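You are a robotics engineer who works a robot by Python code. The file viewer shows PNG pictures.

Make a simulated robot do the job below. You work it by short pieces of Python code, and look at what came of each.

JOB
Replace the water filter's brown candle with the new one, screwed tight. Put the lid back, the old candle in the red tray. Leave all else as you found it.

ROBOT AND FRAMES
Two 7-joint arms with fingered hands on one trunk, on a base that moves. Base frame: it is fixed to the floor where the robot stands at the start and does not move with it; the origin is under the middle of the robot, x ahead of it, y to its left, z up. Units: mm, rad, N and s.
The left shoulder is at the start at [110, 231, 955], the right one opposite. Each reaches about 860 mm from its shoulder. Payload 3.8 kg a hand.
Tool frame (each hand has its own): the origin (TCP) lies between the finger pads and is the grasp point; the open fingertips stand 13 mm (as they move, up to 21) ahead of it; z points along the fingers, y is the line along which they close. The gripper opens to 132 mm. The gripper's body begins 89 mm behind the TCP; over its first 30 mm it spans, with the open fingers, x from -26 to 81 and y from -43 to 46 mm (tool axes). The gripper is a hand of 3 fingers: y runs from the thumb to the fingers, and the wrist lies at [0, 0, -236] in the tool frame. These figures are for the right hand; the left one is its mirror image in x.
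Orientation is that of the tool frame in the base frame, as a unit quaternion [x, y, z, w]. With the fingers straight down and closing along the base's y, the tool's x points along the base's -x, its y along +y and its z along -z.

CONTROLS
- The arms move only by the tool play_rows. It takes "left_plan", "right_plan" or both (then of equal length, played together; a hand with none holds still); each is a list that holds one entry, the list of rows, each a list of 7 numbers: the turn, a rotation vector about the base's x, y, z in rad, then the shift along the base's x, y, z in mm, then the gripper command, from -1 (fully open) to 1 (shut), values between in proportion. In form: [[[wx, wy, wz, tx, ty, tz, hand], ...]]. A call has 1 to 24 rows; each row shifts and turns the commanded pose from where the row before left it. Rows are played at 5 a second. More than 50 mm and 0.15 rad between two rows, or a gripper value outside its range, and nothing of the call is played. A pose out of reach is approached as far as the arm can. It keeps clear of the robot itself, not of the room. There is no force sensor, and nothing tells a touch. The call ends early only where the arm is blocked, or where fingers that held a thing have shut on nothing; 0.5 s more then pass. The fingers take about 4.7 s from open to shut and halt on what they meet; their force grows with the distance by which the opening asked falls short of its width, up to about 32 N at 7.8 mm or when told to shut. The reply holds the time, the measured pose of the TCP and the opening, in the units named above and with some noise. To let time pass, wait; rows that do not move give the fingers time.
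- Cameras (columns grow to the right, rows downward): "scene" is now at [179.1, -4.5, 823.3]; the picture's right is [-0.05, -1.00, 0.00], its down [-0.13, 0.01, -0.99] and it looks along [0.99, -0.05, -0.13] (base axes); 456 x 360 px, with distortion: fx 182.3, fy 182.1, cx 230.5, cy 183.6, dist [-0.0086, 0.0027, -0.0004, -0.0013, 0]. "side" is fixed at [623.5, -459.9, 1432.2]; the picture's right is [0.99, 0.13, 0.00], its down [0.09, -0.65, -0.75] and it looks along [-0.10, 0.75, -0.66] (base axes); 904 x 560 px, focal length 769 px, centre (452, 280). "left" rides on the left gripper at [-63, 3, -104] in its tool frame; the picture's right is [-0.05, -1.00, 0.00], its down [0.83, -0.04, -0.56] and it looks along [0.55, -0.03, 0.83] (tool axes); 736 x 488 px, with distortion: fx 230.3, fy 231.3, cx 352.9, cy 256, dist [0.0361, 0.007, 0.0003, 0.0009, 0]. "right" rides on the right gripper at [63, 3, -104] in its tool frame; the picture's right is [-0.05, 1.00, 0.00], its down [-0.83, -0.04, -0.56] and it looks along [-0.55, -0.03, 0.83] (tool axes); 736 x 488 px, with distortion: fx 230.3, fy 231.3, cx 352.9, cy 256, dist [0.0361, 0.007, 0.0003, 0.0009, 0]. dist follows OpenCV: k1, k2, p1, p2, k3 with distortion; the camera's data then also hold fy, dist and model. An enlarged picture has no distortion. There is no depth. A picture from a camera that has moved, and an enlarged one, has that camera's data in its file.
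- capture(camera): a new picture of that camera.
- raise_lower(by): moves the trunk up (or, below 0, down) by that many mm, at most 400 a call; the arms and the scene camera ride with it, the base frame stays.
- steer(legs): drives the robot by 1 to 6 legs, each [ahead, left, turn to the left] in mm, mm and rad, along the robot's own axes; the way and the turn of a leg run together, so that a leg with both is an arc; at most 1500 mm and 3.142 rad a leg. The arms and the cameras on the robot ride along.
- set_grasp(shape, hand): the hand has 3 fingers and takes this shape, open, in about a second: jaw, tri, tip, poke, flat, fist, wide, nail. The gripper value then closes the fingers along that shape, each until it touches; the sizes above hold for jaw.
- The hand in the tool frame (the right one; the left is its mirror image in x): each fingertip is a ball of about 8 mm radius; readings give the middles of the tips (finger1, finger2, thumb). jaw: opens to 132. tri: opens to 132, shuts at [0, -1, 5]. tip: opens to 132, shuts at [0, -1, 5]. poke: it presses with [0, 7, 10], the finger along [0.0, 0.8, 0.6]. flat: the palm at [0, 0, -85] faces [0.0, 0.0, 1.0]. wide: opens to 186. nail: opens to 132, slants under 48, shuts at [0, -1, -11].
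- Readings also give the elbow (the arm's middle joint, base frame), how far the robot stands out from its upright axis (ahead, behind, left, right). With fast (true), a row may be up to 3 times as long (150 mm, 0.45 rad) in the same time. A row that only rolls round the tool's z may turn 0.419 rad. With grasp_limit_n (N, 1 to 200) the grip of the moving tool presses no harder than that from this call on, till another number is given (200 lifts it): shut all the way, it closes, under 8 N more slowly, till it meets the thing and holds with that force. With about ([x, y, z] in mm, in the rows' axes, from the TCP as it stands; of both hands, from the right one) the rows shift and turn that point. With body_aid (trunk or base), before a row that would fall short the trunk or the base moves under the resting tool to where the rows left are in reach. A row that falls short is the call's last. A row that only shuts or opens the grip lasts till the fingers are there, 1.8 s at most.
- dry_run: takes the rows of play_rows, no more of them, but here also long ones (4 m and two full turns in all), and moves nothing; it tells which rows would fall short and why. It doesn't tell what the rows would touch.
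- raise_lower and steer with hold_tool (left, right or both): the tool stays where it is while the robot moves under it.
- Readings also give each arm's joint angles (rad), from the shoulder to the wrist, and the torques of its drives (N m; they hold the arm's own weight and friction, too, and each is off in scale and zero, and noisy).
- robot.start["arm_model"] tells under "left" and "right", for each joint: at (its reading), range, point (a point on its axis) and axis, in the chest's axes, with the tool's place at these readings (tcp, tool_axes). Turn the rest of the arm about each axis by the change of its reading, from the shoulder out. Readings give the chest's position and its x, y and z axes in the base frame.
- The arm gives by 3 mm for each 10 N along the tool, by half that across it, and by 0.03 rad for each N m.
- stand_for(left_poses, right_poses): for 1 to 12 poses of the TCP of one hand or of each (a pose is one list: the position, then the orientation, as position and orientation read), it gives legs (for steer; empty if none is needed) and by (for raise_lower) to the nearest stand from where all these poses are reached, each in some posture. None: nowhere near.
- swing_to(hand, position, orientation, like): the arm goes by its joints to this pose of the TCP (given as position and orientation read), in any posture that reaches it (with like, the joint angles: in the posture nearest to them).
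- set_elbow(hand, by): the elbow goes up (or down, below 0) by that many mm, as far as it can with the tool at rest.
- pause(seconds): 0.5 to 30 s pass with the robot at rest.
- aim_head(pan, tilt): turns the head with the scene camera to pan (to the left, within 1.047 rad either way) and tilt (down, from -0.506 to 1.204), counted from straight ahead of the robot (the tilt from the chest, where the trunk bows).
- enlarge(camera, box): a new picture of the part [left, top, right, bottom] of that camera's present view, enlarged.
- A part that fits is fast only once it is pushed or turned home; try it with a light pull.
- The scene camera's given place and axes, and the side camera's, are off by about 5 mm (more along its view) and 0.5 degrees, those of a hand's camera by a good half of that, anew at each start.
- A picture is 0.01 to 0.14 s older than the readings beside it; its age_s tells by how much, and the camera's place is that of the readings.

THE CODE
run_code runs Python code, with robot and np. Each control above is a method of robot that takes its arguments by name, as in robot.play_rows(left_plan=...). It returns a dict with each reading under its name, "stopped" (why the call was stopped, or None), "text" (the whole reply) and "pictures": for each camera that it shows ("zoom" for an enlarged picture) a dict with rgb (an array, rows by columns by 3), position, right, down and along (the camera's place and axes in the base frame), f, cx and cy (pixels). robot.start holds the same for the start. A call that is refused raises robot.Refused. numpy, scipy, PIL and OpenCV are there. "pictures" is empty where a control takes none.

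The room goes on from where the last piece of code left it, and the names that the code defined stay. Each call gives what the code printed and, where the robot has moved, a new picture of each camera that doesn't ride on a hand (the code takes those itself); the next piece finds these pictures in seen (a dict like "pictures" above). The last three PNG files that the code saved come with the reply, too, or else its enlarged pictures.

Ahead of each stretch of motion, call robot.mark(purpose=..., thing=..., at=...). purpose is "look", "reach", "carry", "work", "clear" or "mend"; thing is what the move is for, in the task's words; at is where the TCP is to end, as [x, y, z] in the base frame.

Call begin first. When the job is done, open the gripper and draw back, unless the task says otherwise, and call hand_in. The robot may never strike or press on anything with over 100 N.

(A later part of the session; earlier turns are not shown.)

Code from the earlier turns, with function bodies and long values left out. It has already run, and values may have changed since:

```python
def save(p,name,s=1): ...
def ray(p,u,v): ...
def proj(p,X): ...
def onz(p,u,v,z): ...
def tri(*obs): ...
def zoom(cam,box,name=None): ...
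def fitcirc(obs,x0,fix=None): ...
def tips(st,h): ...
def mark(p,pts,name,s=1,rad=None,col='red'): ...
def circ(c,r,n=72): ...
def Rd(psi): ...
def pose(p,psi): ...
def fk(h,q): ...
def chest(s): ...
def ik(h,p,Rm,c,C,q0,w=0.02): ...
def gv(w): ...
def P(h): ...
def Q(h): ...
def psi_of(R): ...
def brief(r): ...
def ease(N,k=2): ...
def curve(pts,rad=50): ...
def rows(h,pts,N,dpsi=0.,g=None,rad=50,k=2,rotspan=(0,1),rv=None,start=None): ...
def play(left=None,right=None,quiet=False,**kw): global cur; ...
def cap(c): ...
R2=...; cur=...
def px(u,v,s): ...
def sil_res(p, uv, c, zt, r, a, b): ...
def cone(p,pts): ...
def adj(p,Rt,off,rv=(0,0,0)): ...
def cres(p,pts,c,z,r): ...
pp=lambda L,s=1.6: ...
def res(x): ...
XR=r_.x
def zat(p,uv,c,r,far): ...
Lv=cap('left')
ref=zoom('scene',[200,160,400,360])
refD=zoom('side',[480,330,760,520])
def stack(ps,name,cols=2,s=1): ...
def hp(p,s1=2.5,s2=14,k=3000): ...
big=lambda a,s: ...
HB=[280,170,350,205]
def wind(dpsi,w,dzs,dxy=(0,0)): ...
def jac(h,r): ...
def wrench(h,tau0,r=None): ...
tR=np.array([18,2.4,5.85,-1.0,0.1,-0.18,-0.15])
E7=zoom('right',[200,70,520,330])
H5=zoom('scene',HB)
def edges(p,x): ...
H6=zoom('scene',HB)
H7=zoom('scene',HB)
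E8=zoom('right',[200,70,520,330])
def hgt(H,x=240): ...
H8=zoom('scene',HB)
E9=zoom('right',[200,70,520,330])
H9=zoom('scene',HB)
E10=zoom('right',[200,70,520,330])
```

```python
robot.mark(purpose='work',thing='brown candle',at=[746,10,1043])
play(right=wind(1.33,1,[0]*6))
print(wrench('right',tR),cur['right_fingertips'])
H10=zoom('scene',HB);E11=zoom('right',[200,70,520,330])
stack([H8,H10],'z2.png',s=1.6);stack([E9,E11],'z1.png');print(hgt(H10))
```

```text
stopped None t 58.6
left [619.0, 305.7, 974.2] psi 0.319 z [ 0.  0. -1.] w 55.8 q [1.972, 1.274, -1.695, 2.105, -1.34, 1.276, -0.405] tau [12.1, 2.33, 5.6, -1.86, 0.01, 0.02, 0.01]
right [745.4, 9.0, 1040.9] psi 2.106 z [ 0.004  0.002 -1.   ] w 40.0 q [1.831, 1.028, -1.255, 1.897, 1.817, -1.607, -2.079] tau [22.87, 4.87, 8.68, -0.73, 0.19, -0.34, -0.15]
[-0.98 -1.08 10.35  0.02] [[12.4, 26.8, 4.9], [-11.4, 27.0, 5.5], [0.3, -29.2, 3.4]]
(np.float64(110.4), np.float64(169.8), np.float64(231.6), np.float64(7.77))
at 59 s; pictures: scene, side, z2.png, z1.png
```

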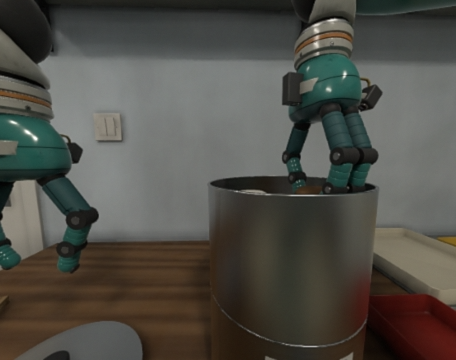

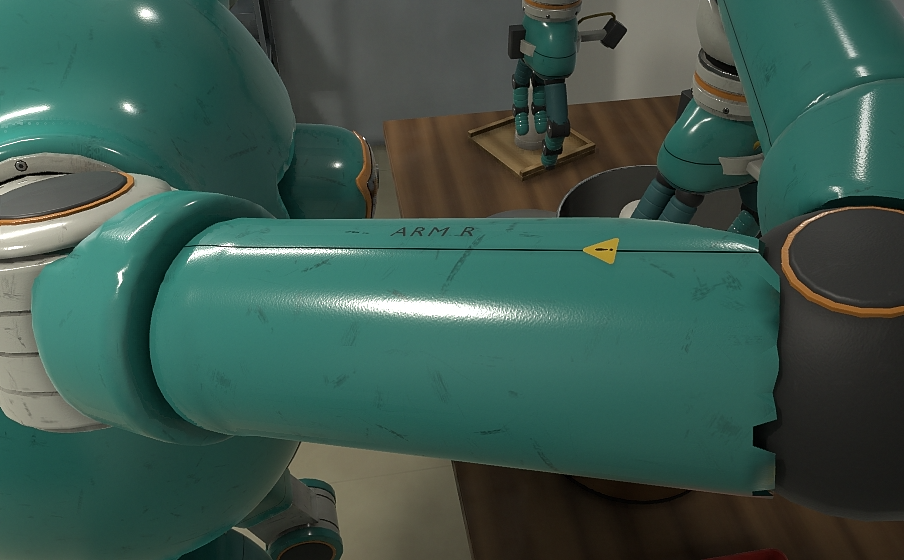

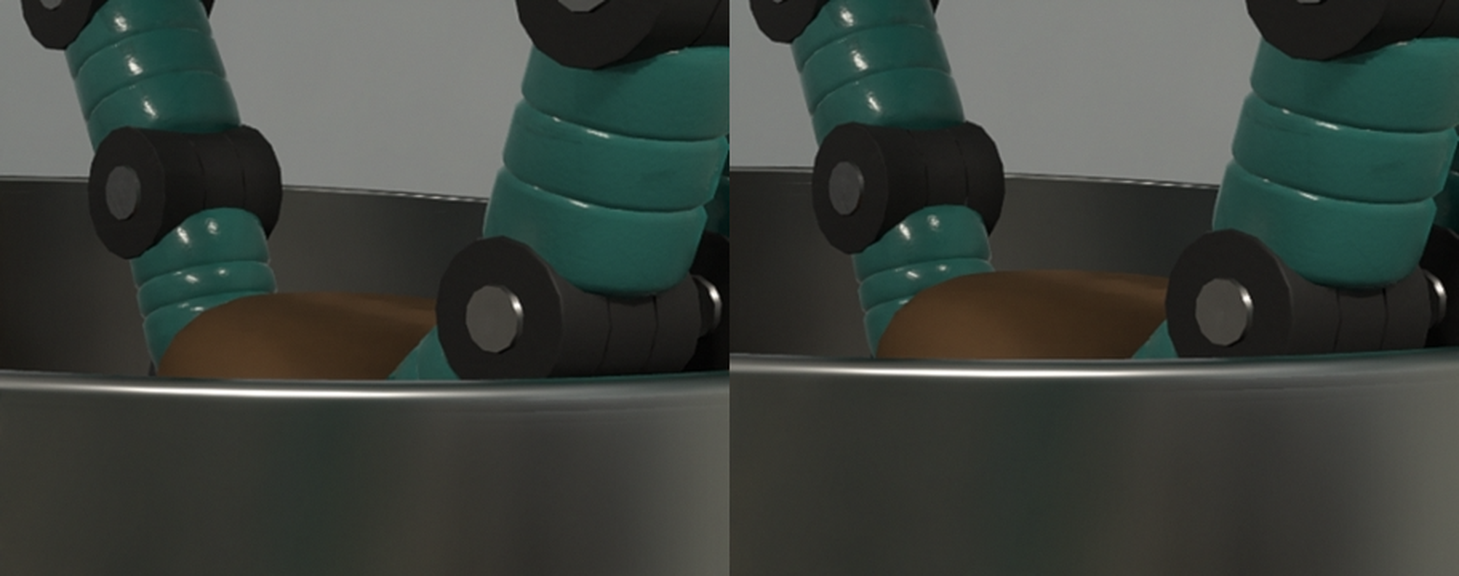

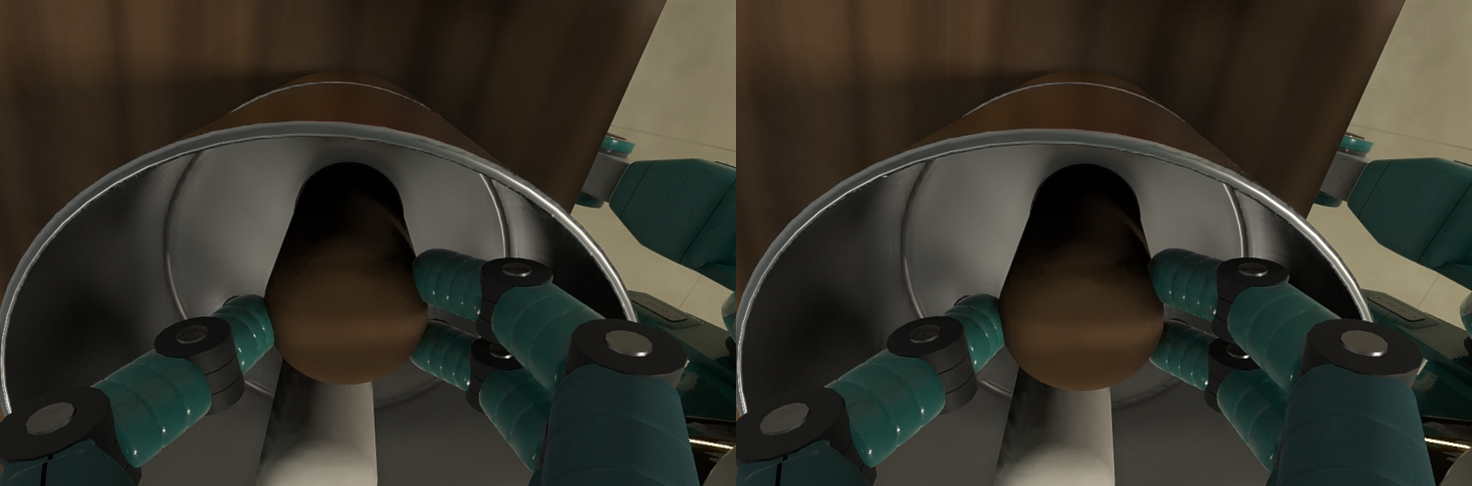

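```python
Dp=zoom('side',[540,150,660,225]);Sp=zoom('scene',[200,160,400,360]);Lp_=cap('left')
stack([ref,Sp],'z1.png',s=1.6);stack([Lv,Lp_],'z2.png');stack([refD,zoom('side',[480,330,760,520])],'z3.png',s=.8)
```

```text
at 59 s; pictures: z1.png, z2.png, z3.png
```

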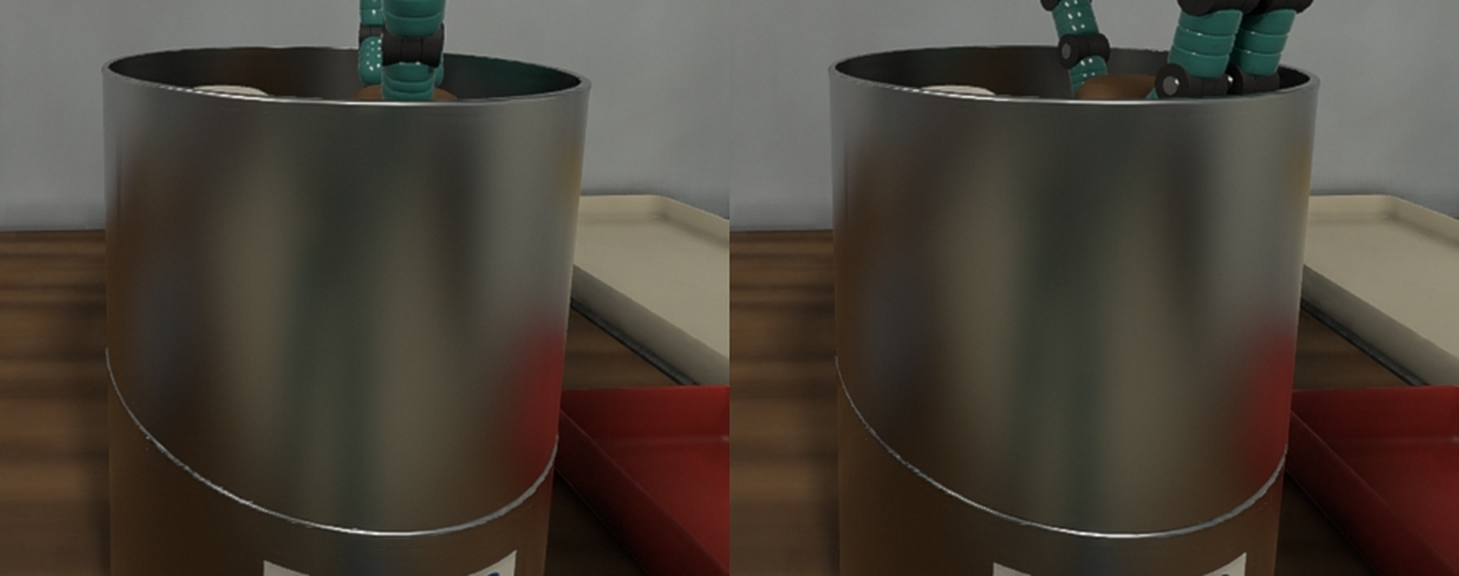

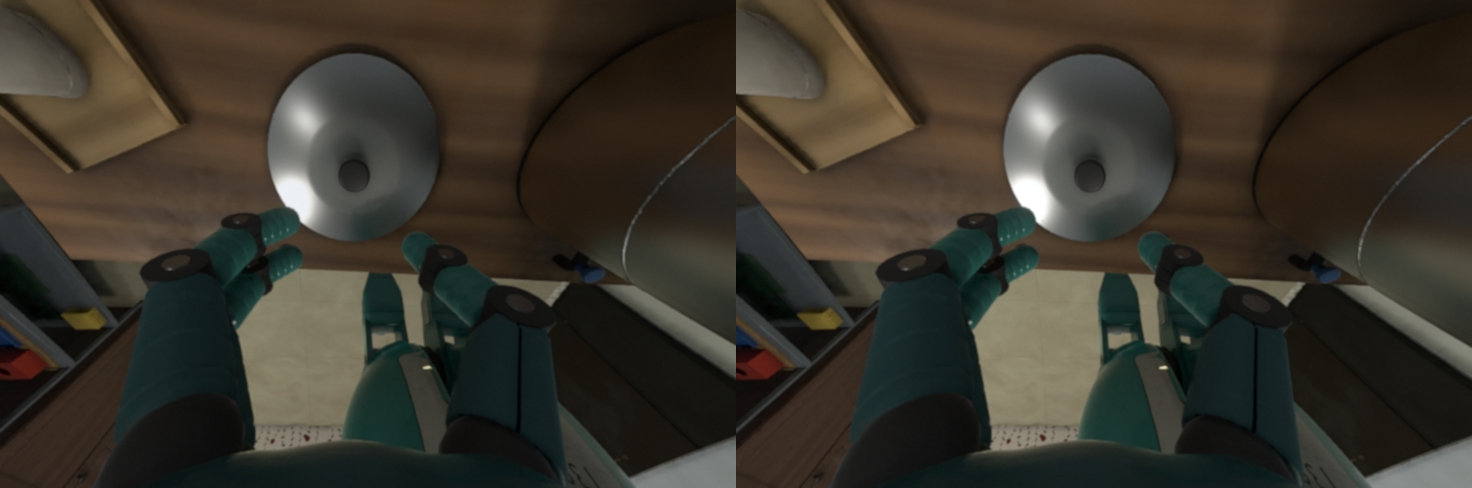

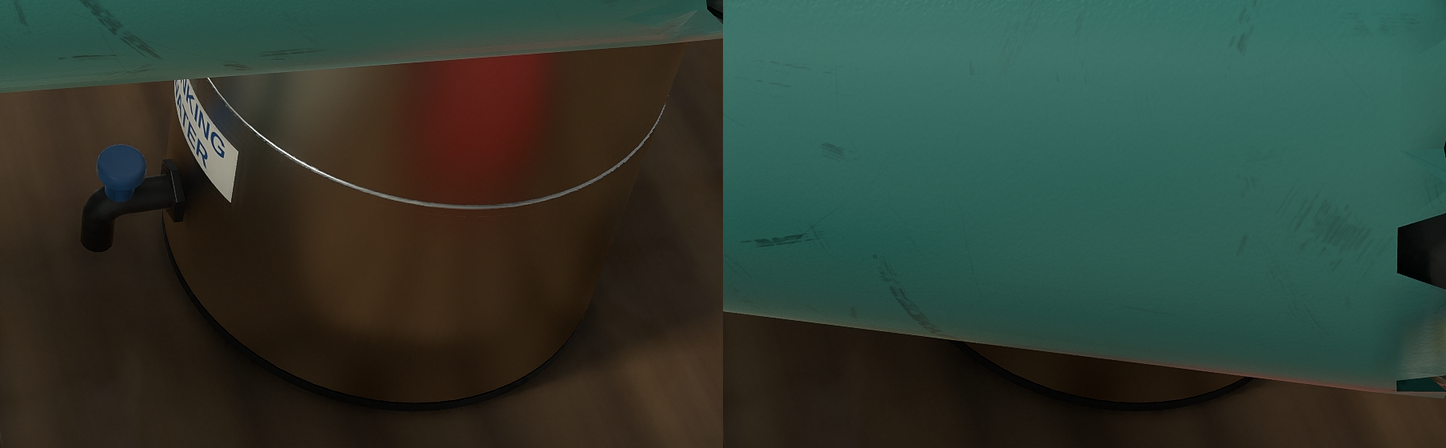

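```python
robot.mark(purpose='work',thing='brown candle',at=[746,10,1040])
play(right=[[0,0,0,0,0,-1.5,1]]*2);print(wrench('right',tR))
robot.mark(purpose='reach',thing='brown candle',at=[746,10,1040])
play(right=[[0,0,0,0,0,0,gv(47)]]+wind(-3.53,gv(50),[2.5,1.7,1.5,.8,0,0,0,-.3,-1.2,-1.5,-1.5,-2.2],dxy=(0,0.2)),quiet=True)
Sq=zoom('scene',[200,160,400,360])
play(right=[[0,0,0,0,0,0,1]])
print(wrench('right',tR),cur['right_fingertips'])
robot.mark(purpose='work',thing='brown candle',at=[746,10,1043])
play(right=wind(2.2,1,[.1,.2,.3,.3,.3,.4,.4,.4]))
print(wrench('right',tR),cur['right_fingertips'])
H11=zoom('scene',HB);E12=zoom('right',[200,70,520,330])
stack([H9,H11,ref,Sq],'z2.png',s=1.6);stack([E10,E12],'z1.png');print(hgt(H11))
```

```text
stopped None t 59.2
left [618.8, 305.7, 974.2] psi 0.319 z [ 0.  0. -1.] w 55.8 q [1.97, 1.274, -1.696, 2.105, -1.34, 1.276, -0.405] tau [11.53, 1.58, 5.58, -2.02, 0.01, -0.02, 0.02]
right [744.4, 8.8, 1039.5] psi 2.106 z [ 0.005  0.004 -1.   ] w 39.7 q [1.827, 1.03, -1.255, 1.899, 1.813, -1.604, -2.079] tau [19.57, 3.09, 6.69, -0.67, -0.14, -0.06, -0.18]
[0.39 0.39 2.42 0.05]
stopped None t 64.0
left [618.4, 305.6, 974.3] psi 0.319 z [ 0.  0. -1.] w 55.8 q [1.972, 1.276, -1.695, 2.105, -1.34, 1.276, -0.403] tau [12.05, 2.49, 5.72, -1.79, 0.03, 0.03, 0.04]
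right [744.3, 10.2, 1039.3] psi -1.424 z [-0.007 -0.002 -1.   ] w 40.3 q [2.089, 1.054, -1.604, 1.892, 1.957, -1.398, 1.379] tau [18.4, 2.6, 6.11, -1.7, -0.42, -0.1, -0.18]
[2.11 0.32 0.67 0.03] [[12.0, 27.1, 4.7], [-11.8, 27.3, 4.7], [0.0, -29.0, 2.7]]
stopped None t 66.0
left [618.8, 305.7, 974.4] psi 0.319 z [ 0.  0. -1.] w 55.8 q [1.974, 1.278, -1.695, 2.107, -1.339, 1.278, -0.403] tau [11.6, 1.63, 5.59, -1.93, 0.01, -0.01, 0.01]
right [746.3, 10.3, 1040.3] psi 0.771 z [ 0.002 -0.004 -1.   ] w 40.2 q [1.936, 1.044, -1.391, 1.892, 1.869, -1.529, -0.768] tau [22.19, 2.99, 8.56, -0.94, 0.37, 0.35, -0.12]
[-1.55  2.06  7.76 -0.02] [[12.0, 27.1, 4.7], [-11.8, 27.3, 4.7], [0.0, -29.0, 2.7]]
(np.float64(115.2), np.float64(170.8), np.float64(229.5), np.float64(7.24))
at 66 s; pictures: scene, side, z2.png, z1.png
```

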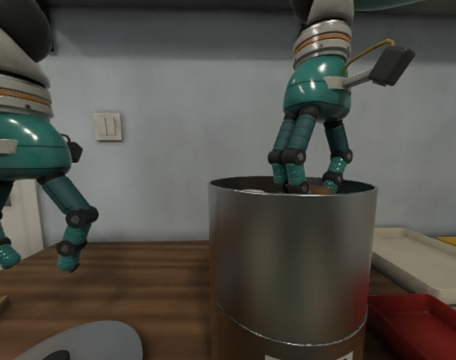

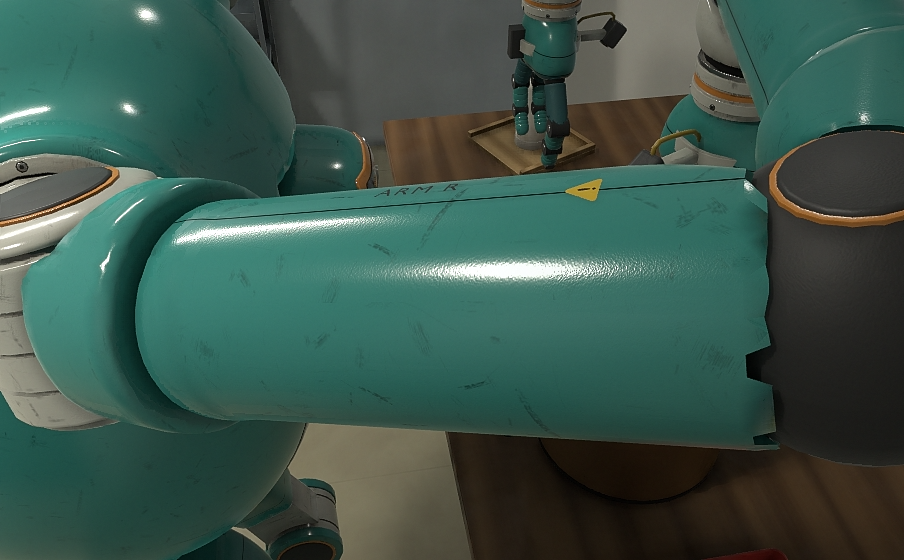

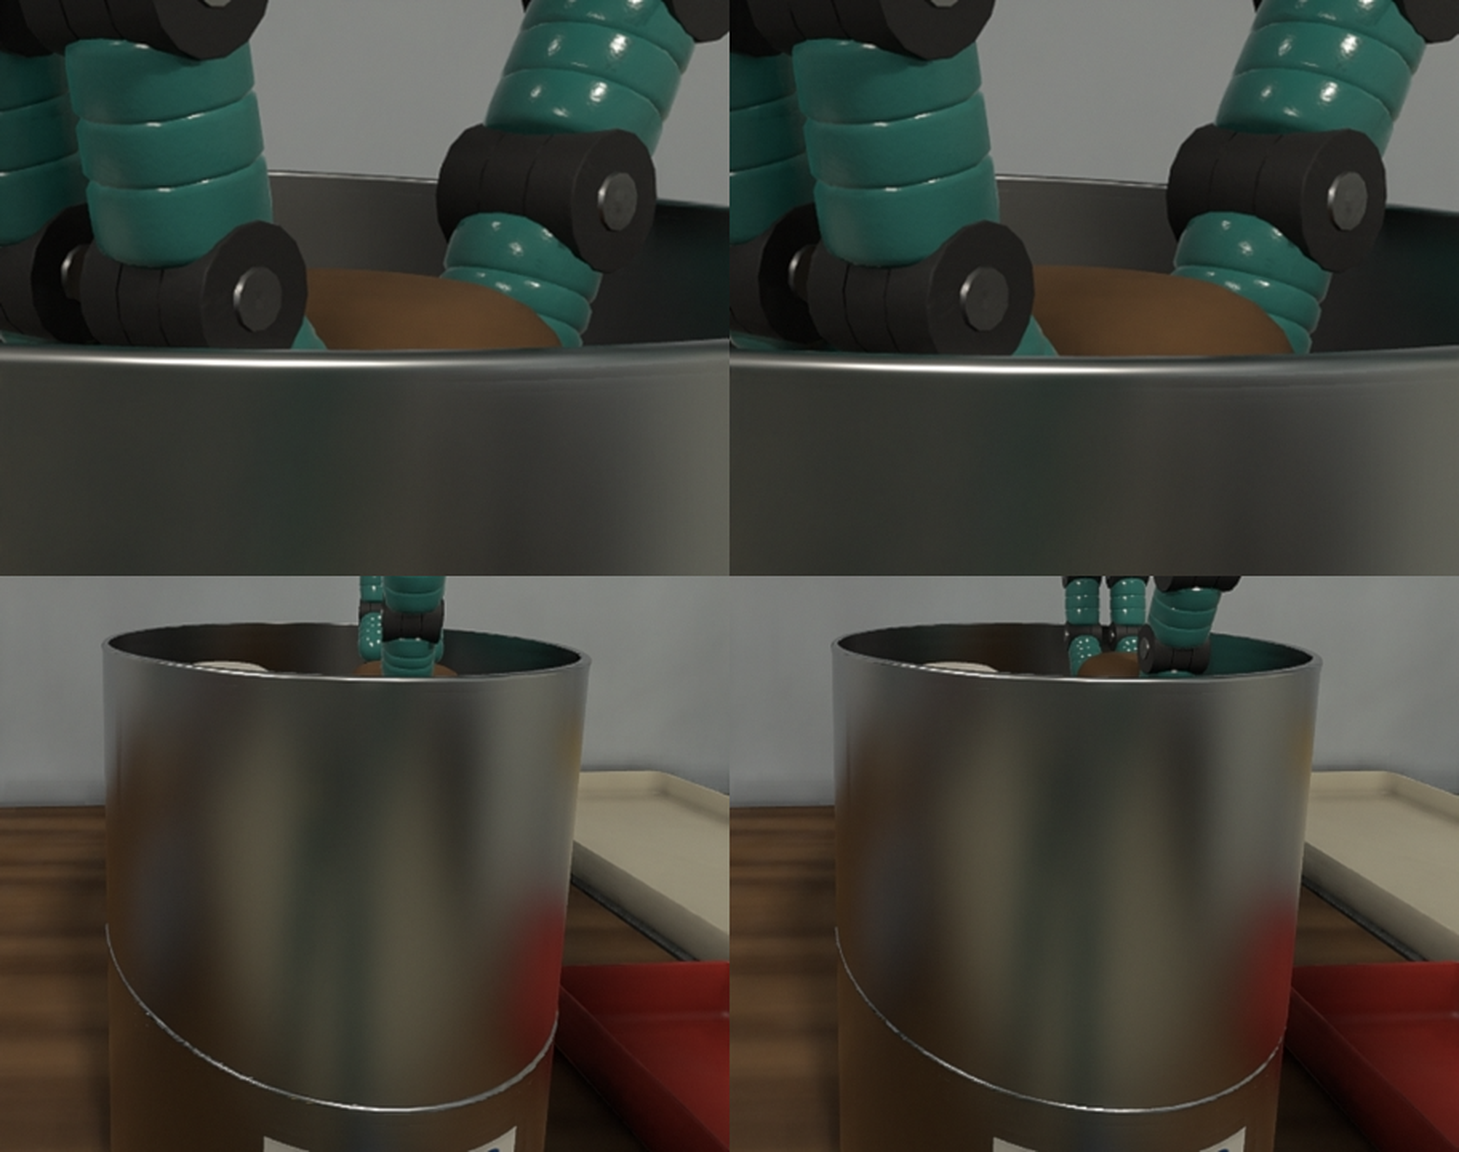

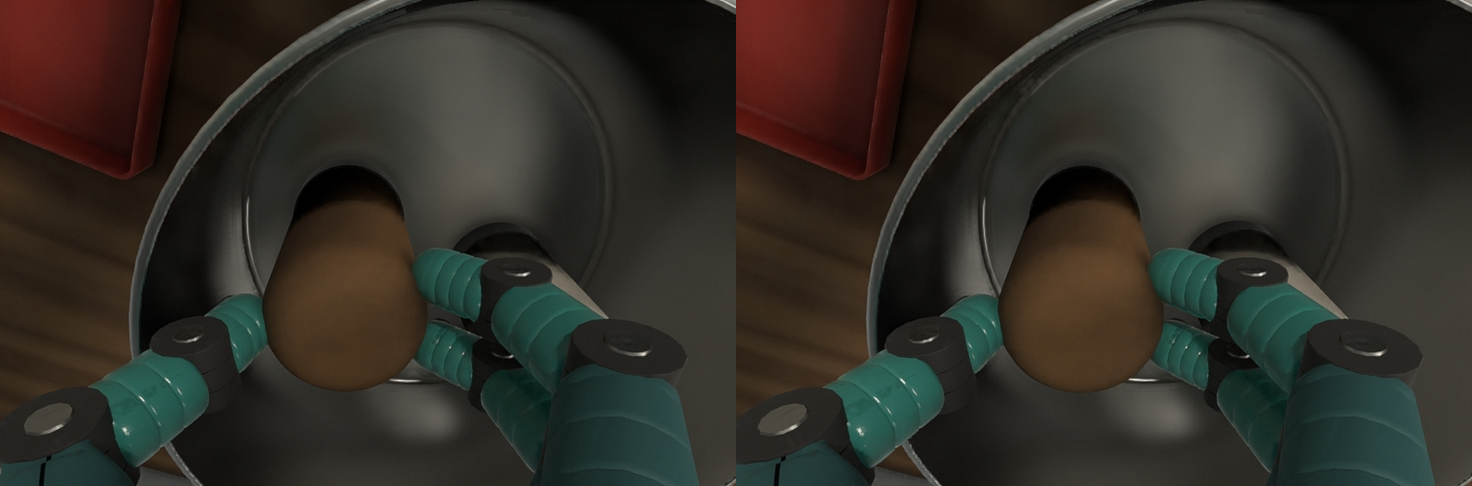

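```python
robot.mark(purpose='work',thing='brown candle',at=[746,10,1042])
play(right=wind(1.36,1,[0]*6))
print(wrench('right',tR),cur['right_fingertips'])
H12=zoom('scene',HB);E13=zoom('right',[200,70,520,330])
stack([H10,H12],'z2.png',s=1.6);stack([E11,E13],'z1.png');print(hgt(H12))
```

```text
stopped None t 67.6
left [618.9, 305.7, 974.2] psi 0.319 z [ 0.  0. -1.] w 55.8 q [1.972, 1.276, -1.695, 2.105, -1.34, 1.278, -0.403] tau [11.5, 1.64, 5.67, -1.95, 0.01, 0.02, 0.01]
right [746.7, 10.3, 1040.5] psi 2.134 z [ 0.005  0.002 -1.   ] w 40.2 q [1.843, 1.03, -1.267, 1.897, 1.819, -1.599, -2.108] tau [19.27, 3.55, 7.11, -0.05, 1.03, -0.51, -0.19]
[-3.9  -1.78  5.02  0.04] [[12.0, 27.1, 4.7], [-11.8, 27.3, 4.7], [0.0, -29.0, 2.7]]
(np.float64(113.1), np.float64(172.1), np.float64(232.5), np.float64(7.76))
at 68 s; pictures: scene, side, z2.png, z1.png
```

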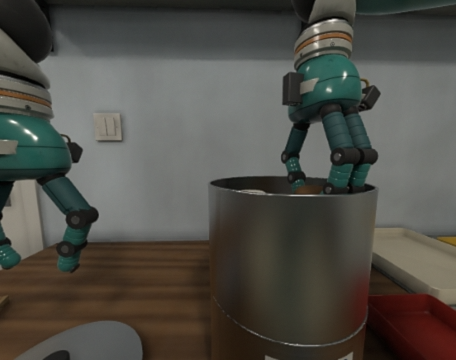

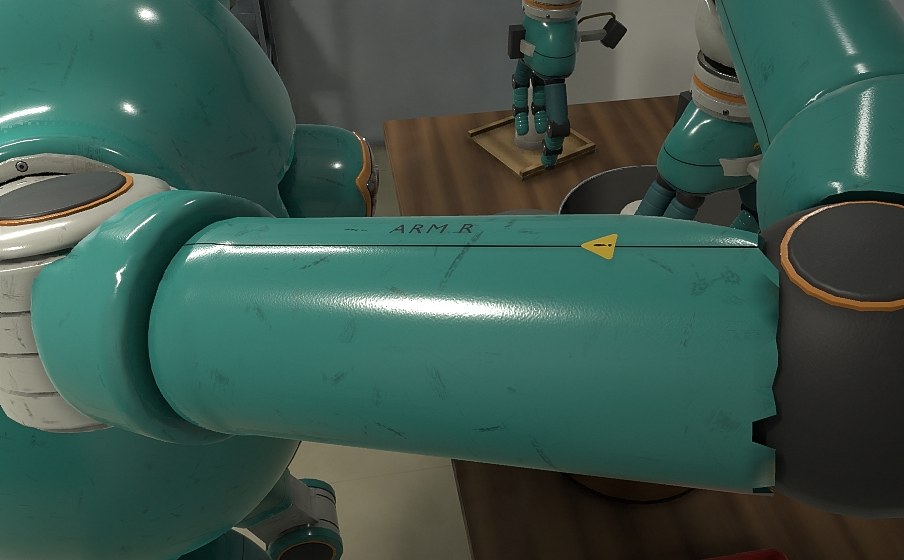

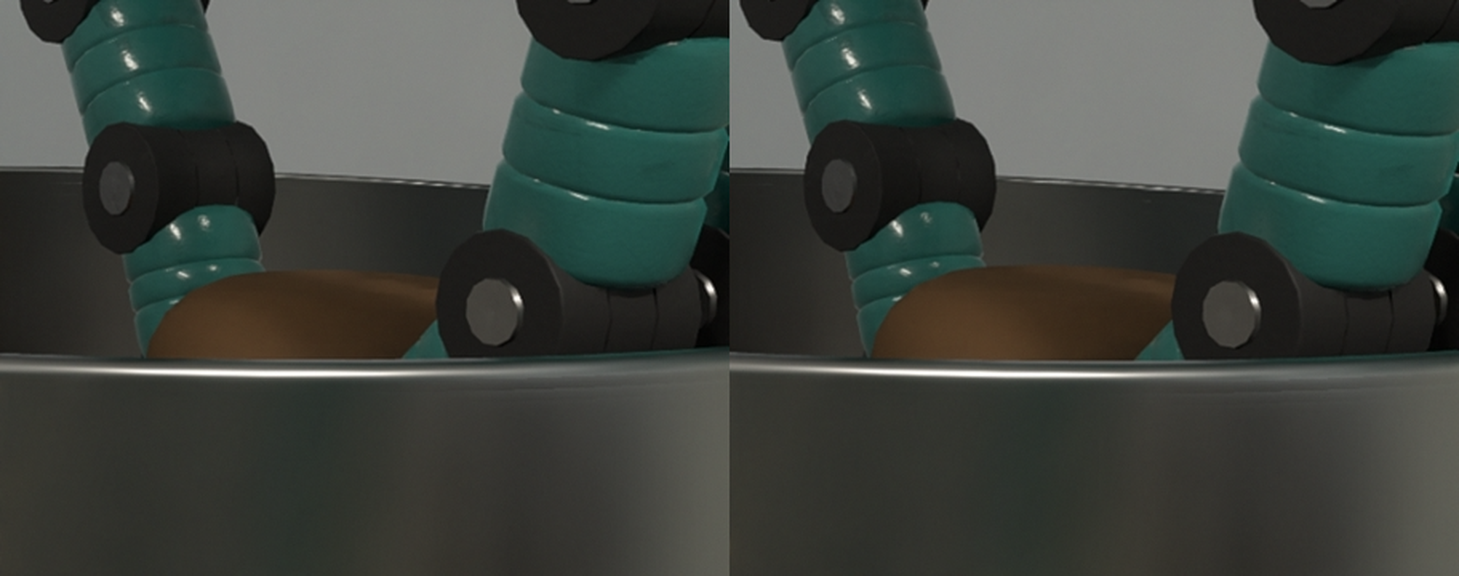

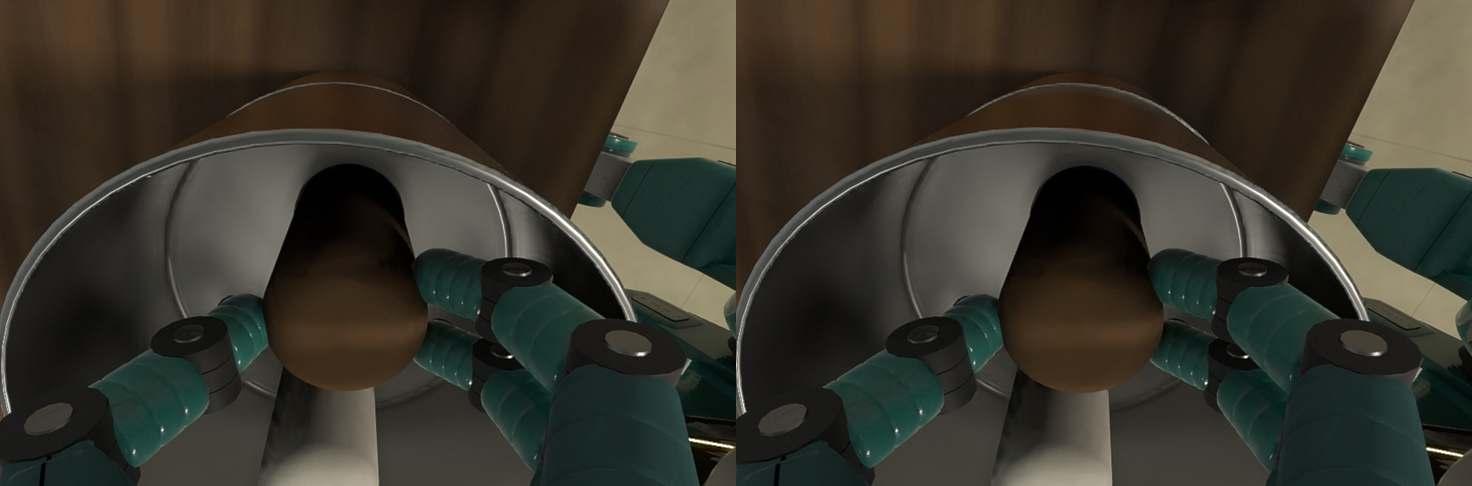

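```python
def edges(p,x):
    a=np.asarray(p['rgb']).astype(float)[:,x-1:x+2].mean(1);g=np.gradient(a.sum(1));c=np.gradient(a[:,0]-a[:,2])
    def pk(s,lo,hi):
        i=lo+s[lo:hi].argmax();return round(float(i+0.5*(s[i-1]-s[i+1])/(s[i-1]-2*s[i]+s[i+1])),1)
    return pk(-g,95,135),pk(c,135,215),pk(g,215,255)
print(hgt(H10),hgt(H11),hgt(H12))
robot.mark(purpose='reach',thing='brown candle',at=[746,10,1040])
play(right=[[0,0,0,0,0,-1.2,1],[0,0,0,0,0,0,gv(47)]]+wind(-3.56,gv(50),[2.5,1.7,1.5,.8,0,0,0,-.5,-1.4,-1.7,-1.7,-2.2],dxy=(0,0)),quiet=True)
play(right=[[0,0,0,0,0,0,1]])
print(wrench('right',tR),cur['right_fingertips'])
robot.mark(purpose='work',thing='brown candle',at=[746,10,1043])
play(right=wind(2.2,1,[.1,.2,.3,.3,.3,.4,.4,.4]))
print(wrench('right',tR),cur['right_fingertips'])
H13=zoom('scene',HB);E14=zoom('right',[200,70,520,330])
stack([H11,H13],'z2.png',s=1.6);stack([E12,E14],'z1.png');print(hgt(H13))
```

```text
(110.4, 169.8, 231.6, 7.77) (115.2, 167.4, 229.5, 6.49) (113.1, 167.0, 232.5, 6.64)
stopped None t 72.4
left [618.5, 305.6, 974.2] psi 0.319 z [ 0.  0. -1.] w 55.8 q [1.972, 1.276, -1.695, 2.105, -1.34, 1.278, -0.403] tau [12.23, 2.27, 5.67, -1.73, 0.03, 0.03, 0.04]
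right [743.9, 9.5, 1040.4] psi -1.425 z [-0.003 -0.    -1.   ] w 39.4 q [2.103, 1.056, -1.618, 1.899, 1.96, -1.388, 1.381] tau [17.83, 2.96, 5.95, -1.28, -0.06, -0.13, -0.16]
[0.76 0.12 0.19 0.01] [[12.7, 29.0, 4.3], [-12.1, 27.9, 4.9], [0.0, -27.6, 4.3]]
stopped None t 74.5
left [618.9, 305.7, 973.7] psi 0.319 z [ 0.  0. -1.] w 55.8 q [1.969, 1.272, -1.696, 2.103, -1.34, 1.274, -0.405] tau [12.44, 2.74, 6.06, -1.56, 0.08, 0.12, 0.09]
right [744.6, 10.8, 1042.0] psi 0.771 z [ 0.005 -0.002 -1.   ] w 39.4 q [1.937, 1.044, -1.396, 1.897, 1.869, -1.524, -0.766] tau [20.54, 3.17, 7.25, -0.51, 0.65, 0.02, -0.12]
[-2.47  0.55  4.72 -0.03] [[12.7, 29.0, 4.3], [-12.1, 27.9, 4.9], [0.0, -27.6, 4.3]]
(121.2, 164.5, 242.5, 4.21)
at 74 s; pictures: scene, side, z2.png, z1.png
```

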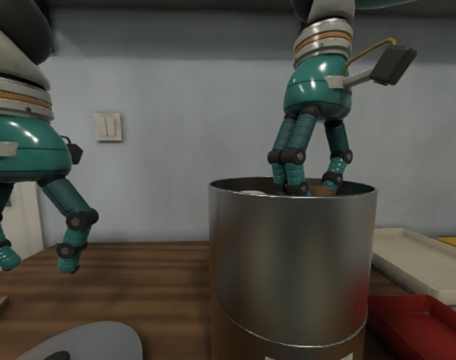

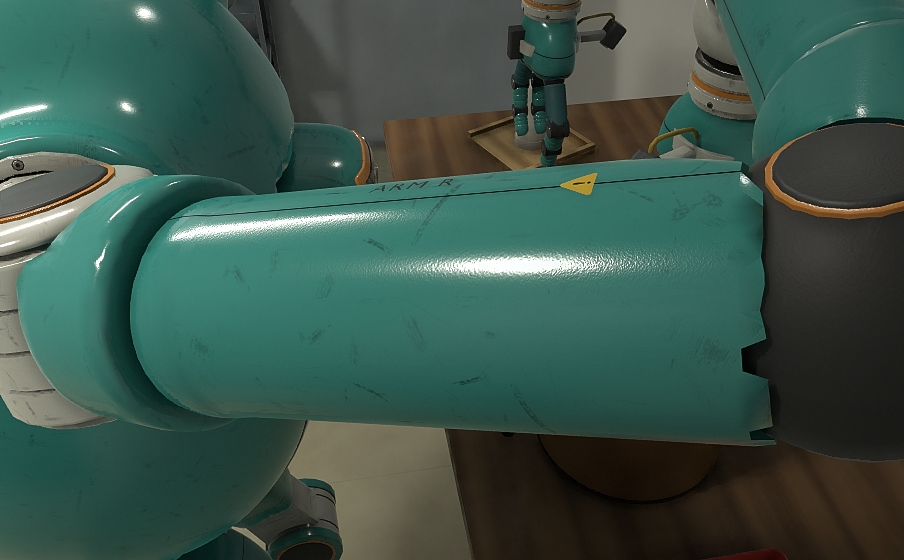

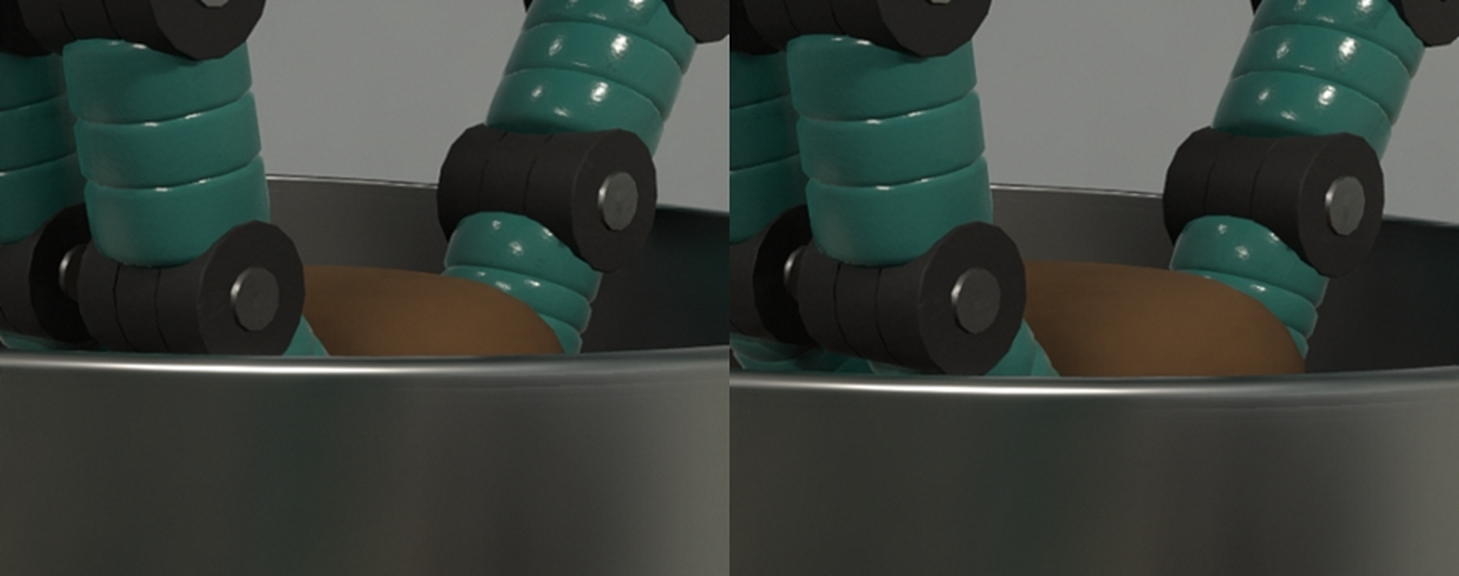

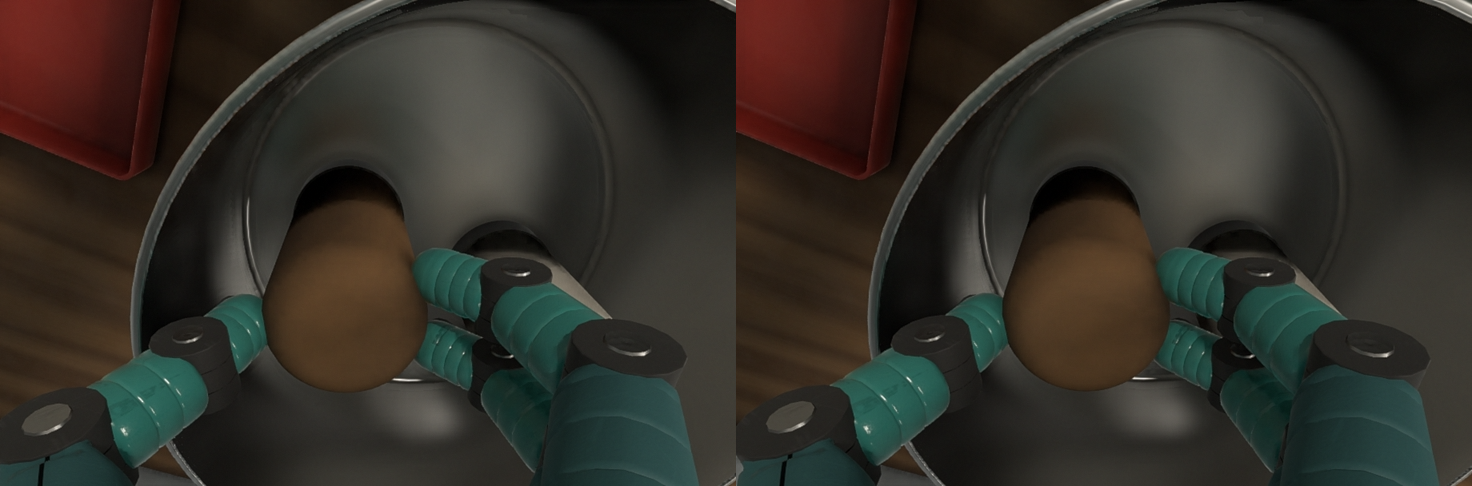

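```python
robot.mark(purpose='work',thing='brown candle',at=[746,10,1046])
play(right=wind(0.3,1,[1,1.5,1.5],dxy=(0.5,0)))
print(wrench('right',tR),cur['right_fingertips'])
H14=zoom('scene',HB);E15=zoom('right',[200,70,520,330])
stack([H13,H14],'z2.png',s=1.6);stack([E14,E15],'z1.png');print(hgt(H14))
```

```text
stopped None t 75.6
left [618.6, 305.8, 974.2] psi 0.319 z [ 0.  0. -1.] w 55.8 q [1.969, 1.274, -1.696, 2.103, -1.34, 1.274, -0.405] tau [11.94, 2.13, 5.71, -1.86, 0.03, 0.02, 0.05]
right [744.8, 11.6, 1046.6] psi 1.068 z [ 0.001  0.005 -1.   ] w 39.4 q [1.911, 1.044, -1.351, 1.89, 1.864, -1.552, -1.063] tau [19.5, 3.73, 6.77, -0.85, 0.25, -0.33, -0.17]
[-0.74 -0.87  3.72  0.02] [[12.7, 29.0, 4.3], [-12.1, 27.9, 4.9], [0.0, -27.6, 4.3]]
(117.9, 152.2, 242.9, 2.06)
at 76 s; pictures: scene, side, z2.png, z1.png
```

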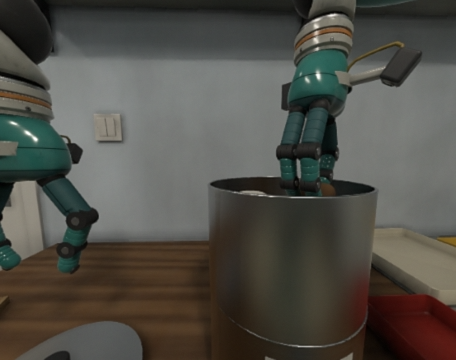

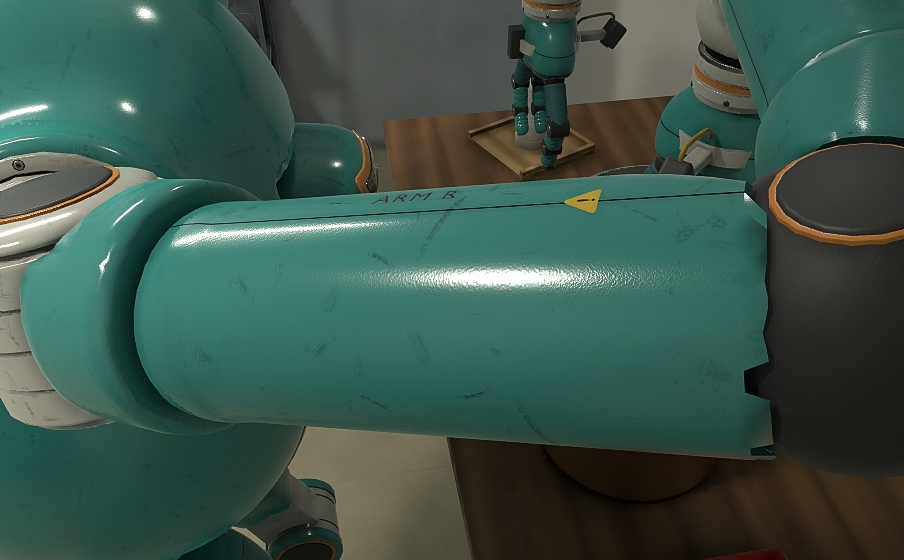

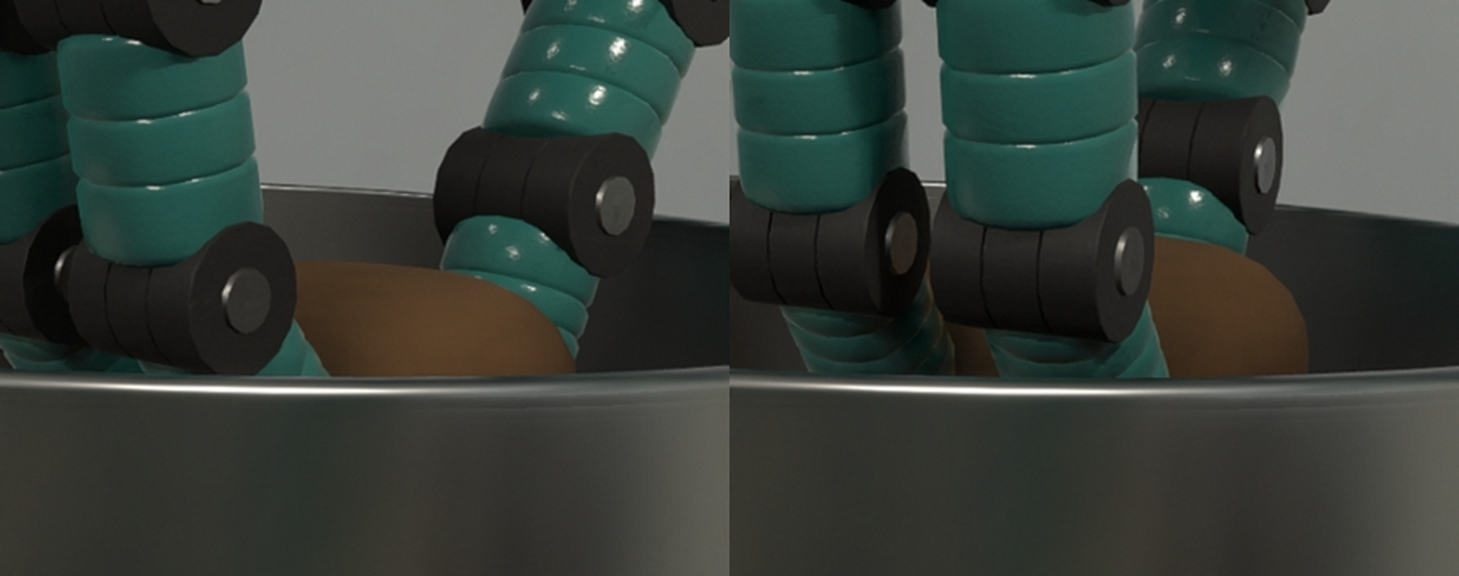

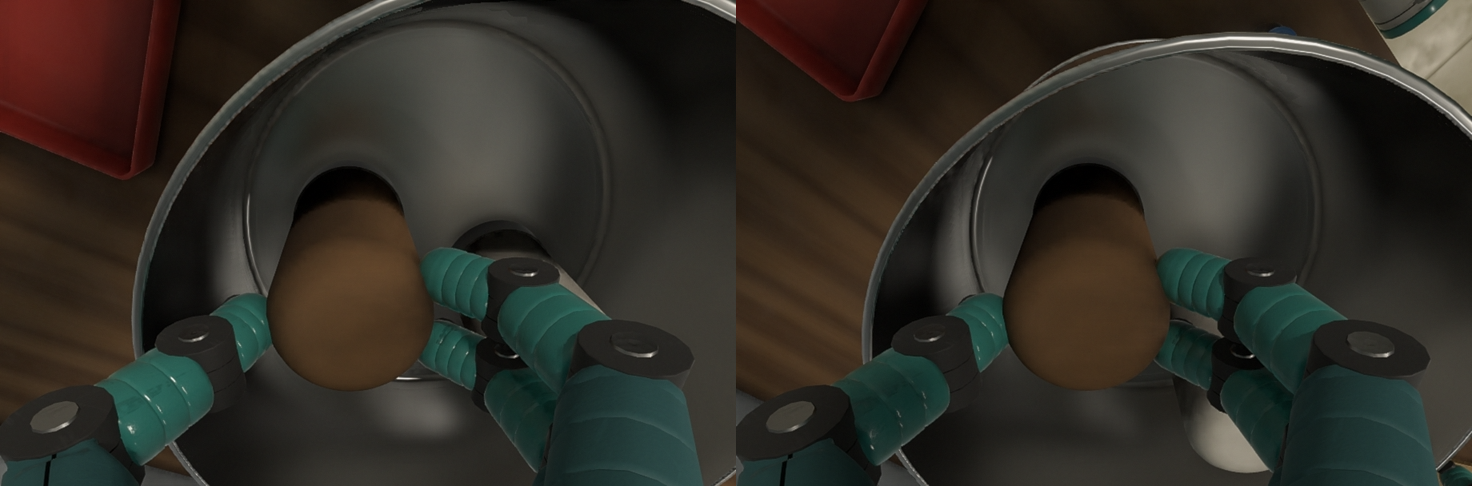

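```python
robot.mark(purpose='carry',thing='brown candle',at=[745,11,1190])
dz=[2,4,6,9,13,17,20,20,20,16,11,5]
Rr=[[0,0,0,0,0,float(d),1] for d in dz]
Lr=rows('left',[[606,520,1000],[603,582,975]],12,dpsi=1.2,g=gv(64))
print(robot.dry_run(left_plan=[Lr],right_plan=[Rr])['text'])
play(left=Lr,right=Rr)
E16=zoom('right',[200,70,520,330]);N1=zoom('left',[250,110,470,300]);stack([E16,N1],'z1.png')
S5=zoom('scene',[220,60,400,210]);save(S5,'z2.png',2)
```

```text
every row is in reach
left fingertips at the last pose, as now bent (base frame): [[569.0, 594.0, 970.0], [568.0, 570.0, 970.0], [640.0, 578.0, 971.0]]
right fingertips at the last pose, as now bent (base frame): [[714.0, 14.0, 1184.0], [726.0, 34.0, 1184.0], [770.0, -3.0, 1185.0]]
stopped None t 78.5
left [604.0, 580.8, 975.2] psi 1.520 z [ 0.003 -0.006 -1.   ] w 63.3 q [1.838, 1.583, -1.775, 1.541, -1.258, 1.342, -0.105] tau [10.96, 2.76, 6.07, -1.81, -0.06, -0.03, 0.01]
right [746.6, 10.6, 1189.3] psi 1.078 z [ 0.002  0.001 -1.   ] w 39.4 q [2.155, 1.028, -1.272, 1.644, 2.066, -1.81, -1.162] tau [19.52, 2.78, 5.85, -1.12, 0.24, -0.14, -0.18]
at 78 s; pictures: scene, side, z1.png, z2.png
```

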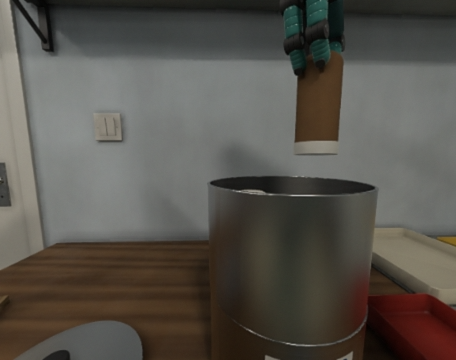

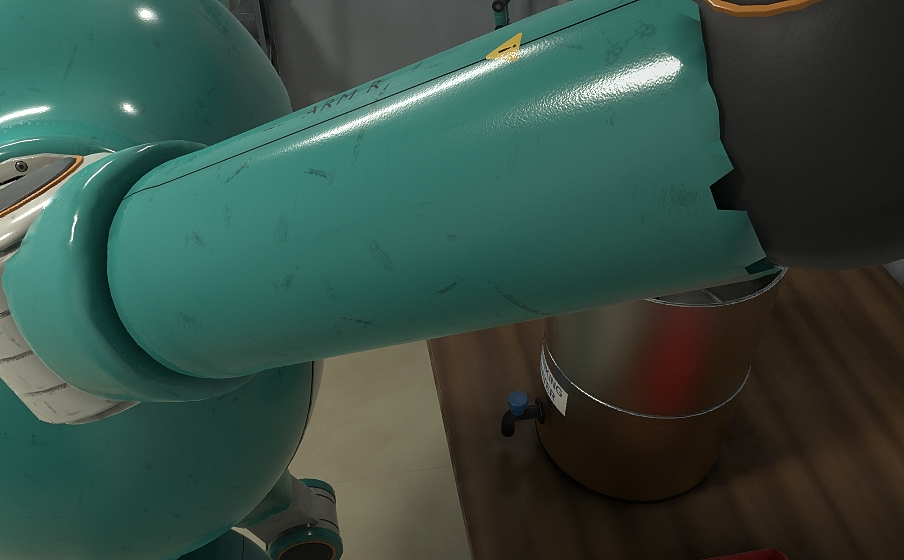

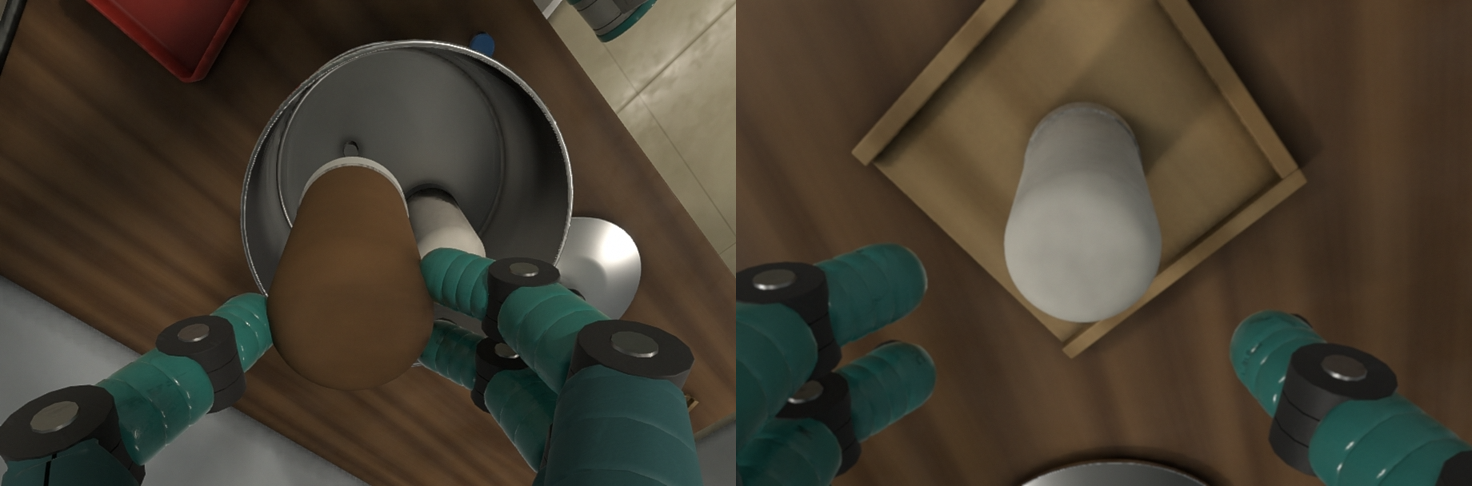

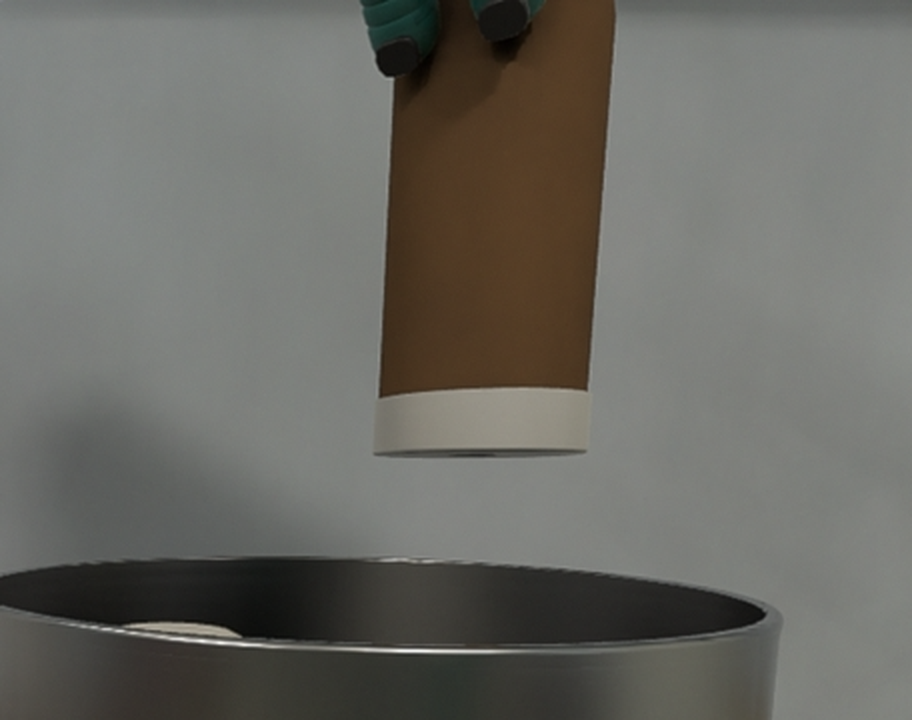

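```python
U1=zoom('right',[325,125,380,165]);U2=zoom('right',[280,75,485,255]);N2=zoom('left',[310,140,395,245])
save(U1,'z1.png',1.2);save(U2,'z2.png',1.6);save(N2,'z3.png',1.6)
Ru_=Q('right');Rn_=Q('left');S5_T=P('right').copy()
for u,v in [(480,454),(373,452),(587,452)]:
    o,r=ray(S5,*px(u,v,2));print((o+r*((np.array([746,10.6,0])-o)[:2]@r[:2])/(r[:2]@r[:2])).round(1))
print([onz(adj(R2,Rd(.319),XR[:3]),*px(u,v,2),836).round() for u,v in [(632,168),(797,157),(786,393),(655,397)]])
print(cur['left_fingertips'])
```

```text
[ 745.9   10.2 1084.3]
[ 747.5   36.6 1085.1]
[ 739.8  -13.1 1084.4]
[array([ 719., -271.,  836.]), array([ 680., -150.,  836.]), array([853., -92., 836.]), array([ 891., -218.,  836.])]
[[-12.5, 40.7, 4.8], [12.4, 40.2, 5.0], [-0.5, -40.8, 4.3]]
at 78 s; pictures: z1.png, z2.png, z3.png
```

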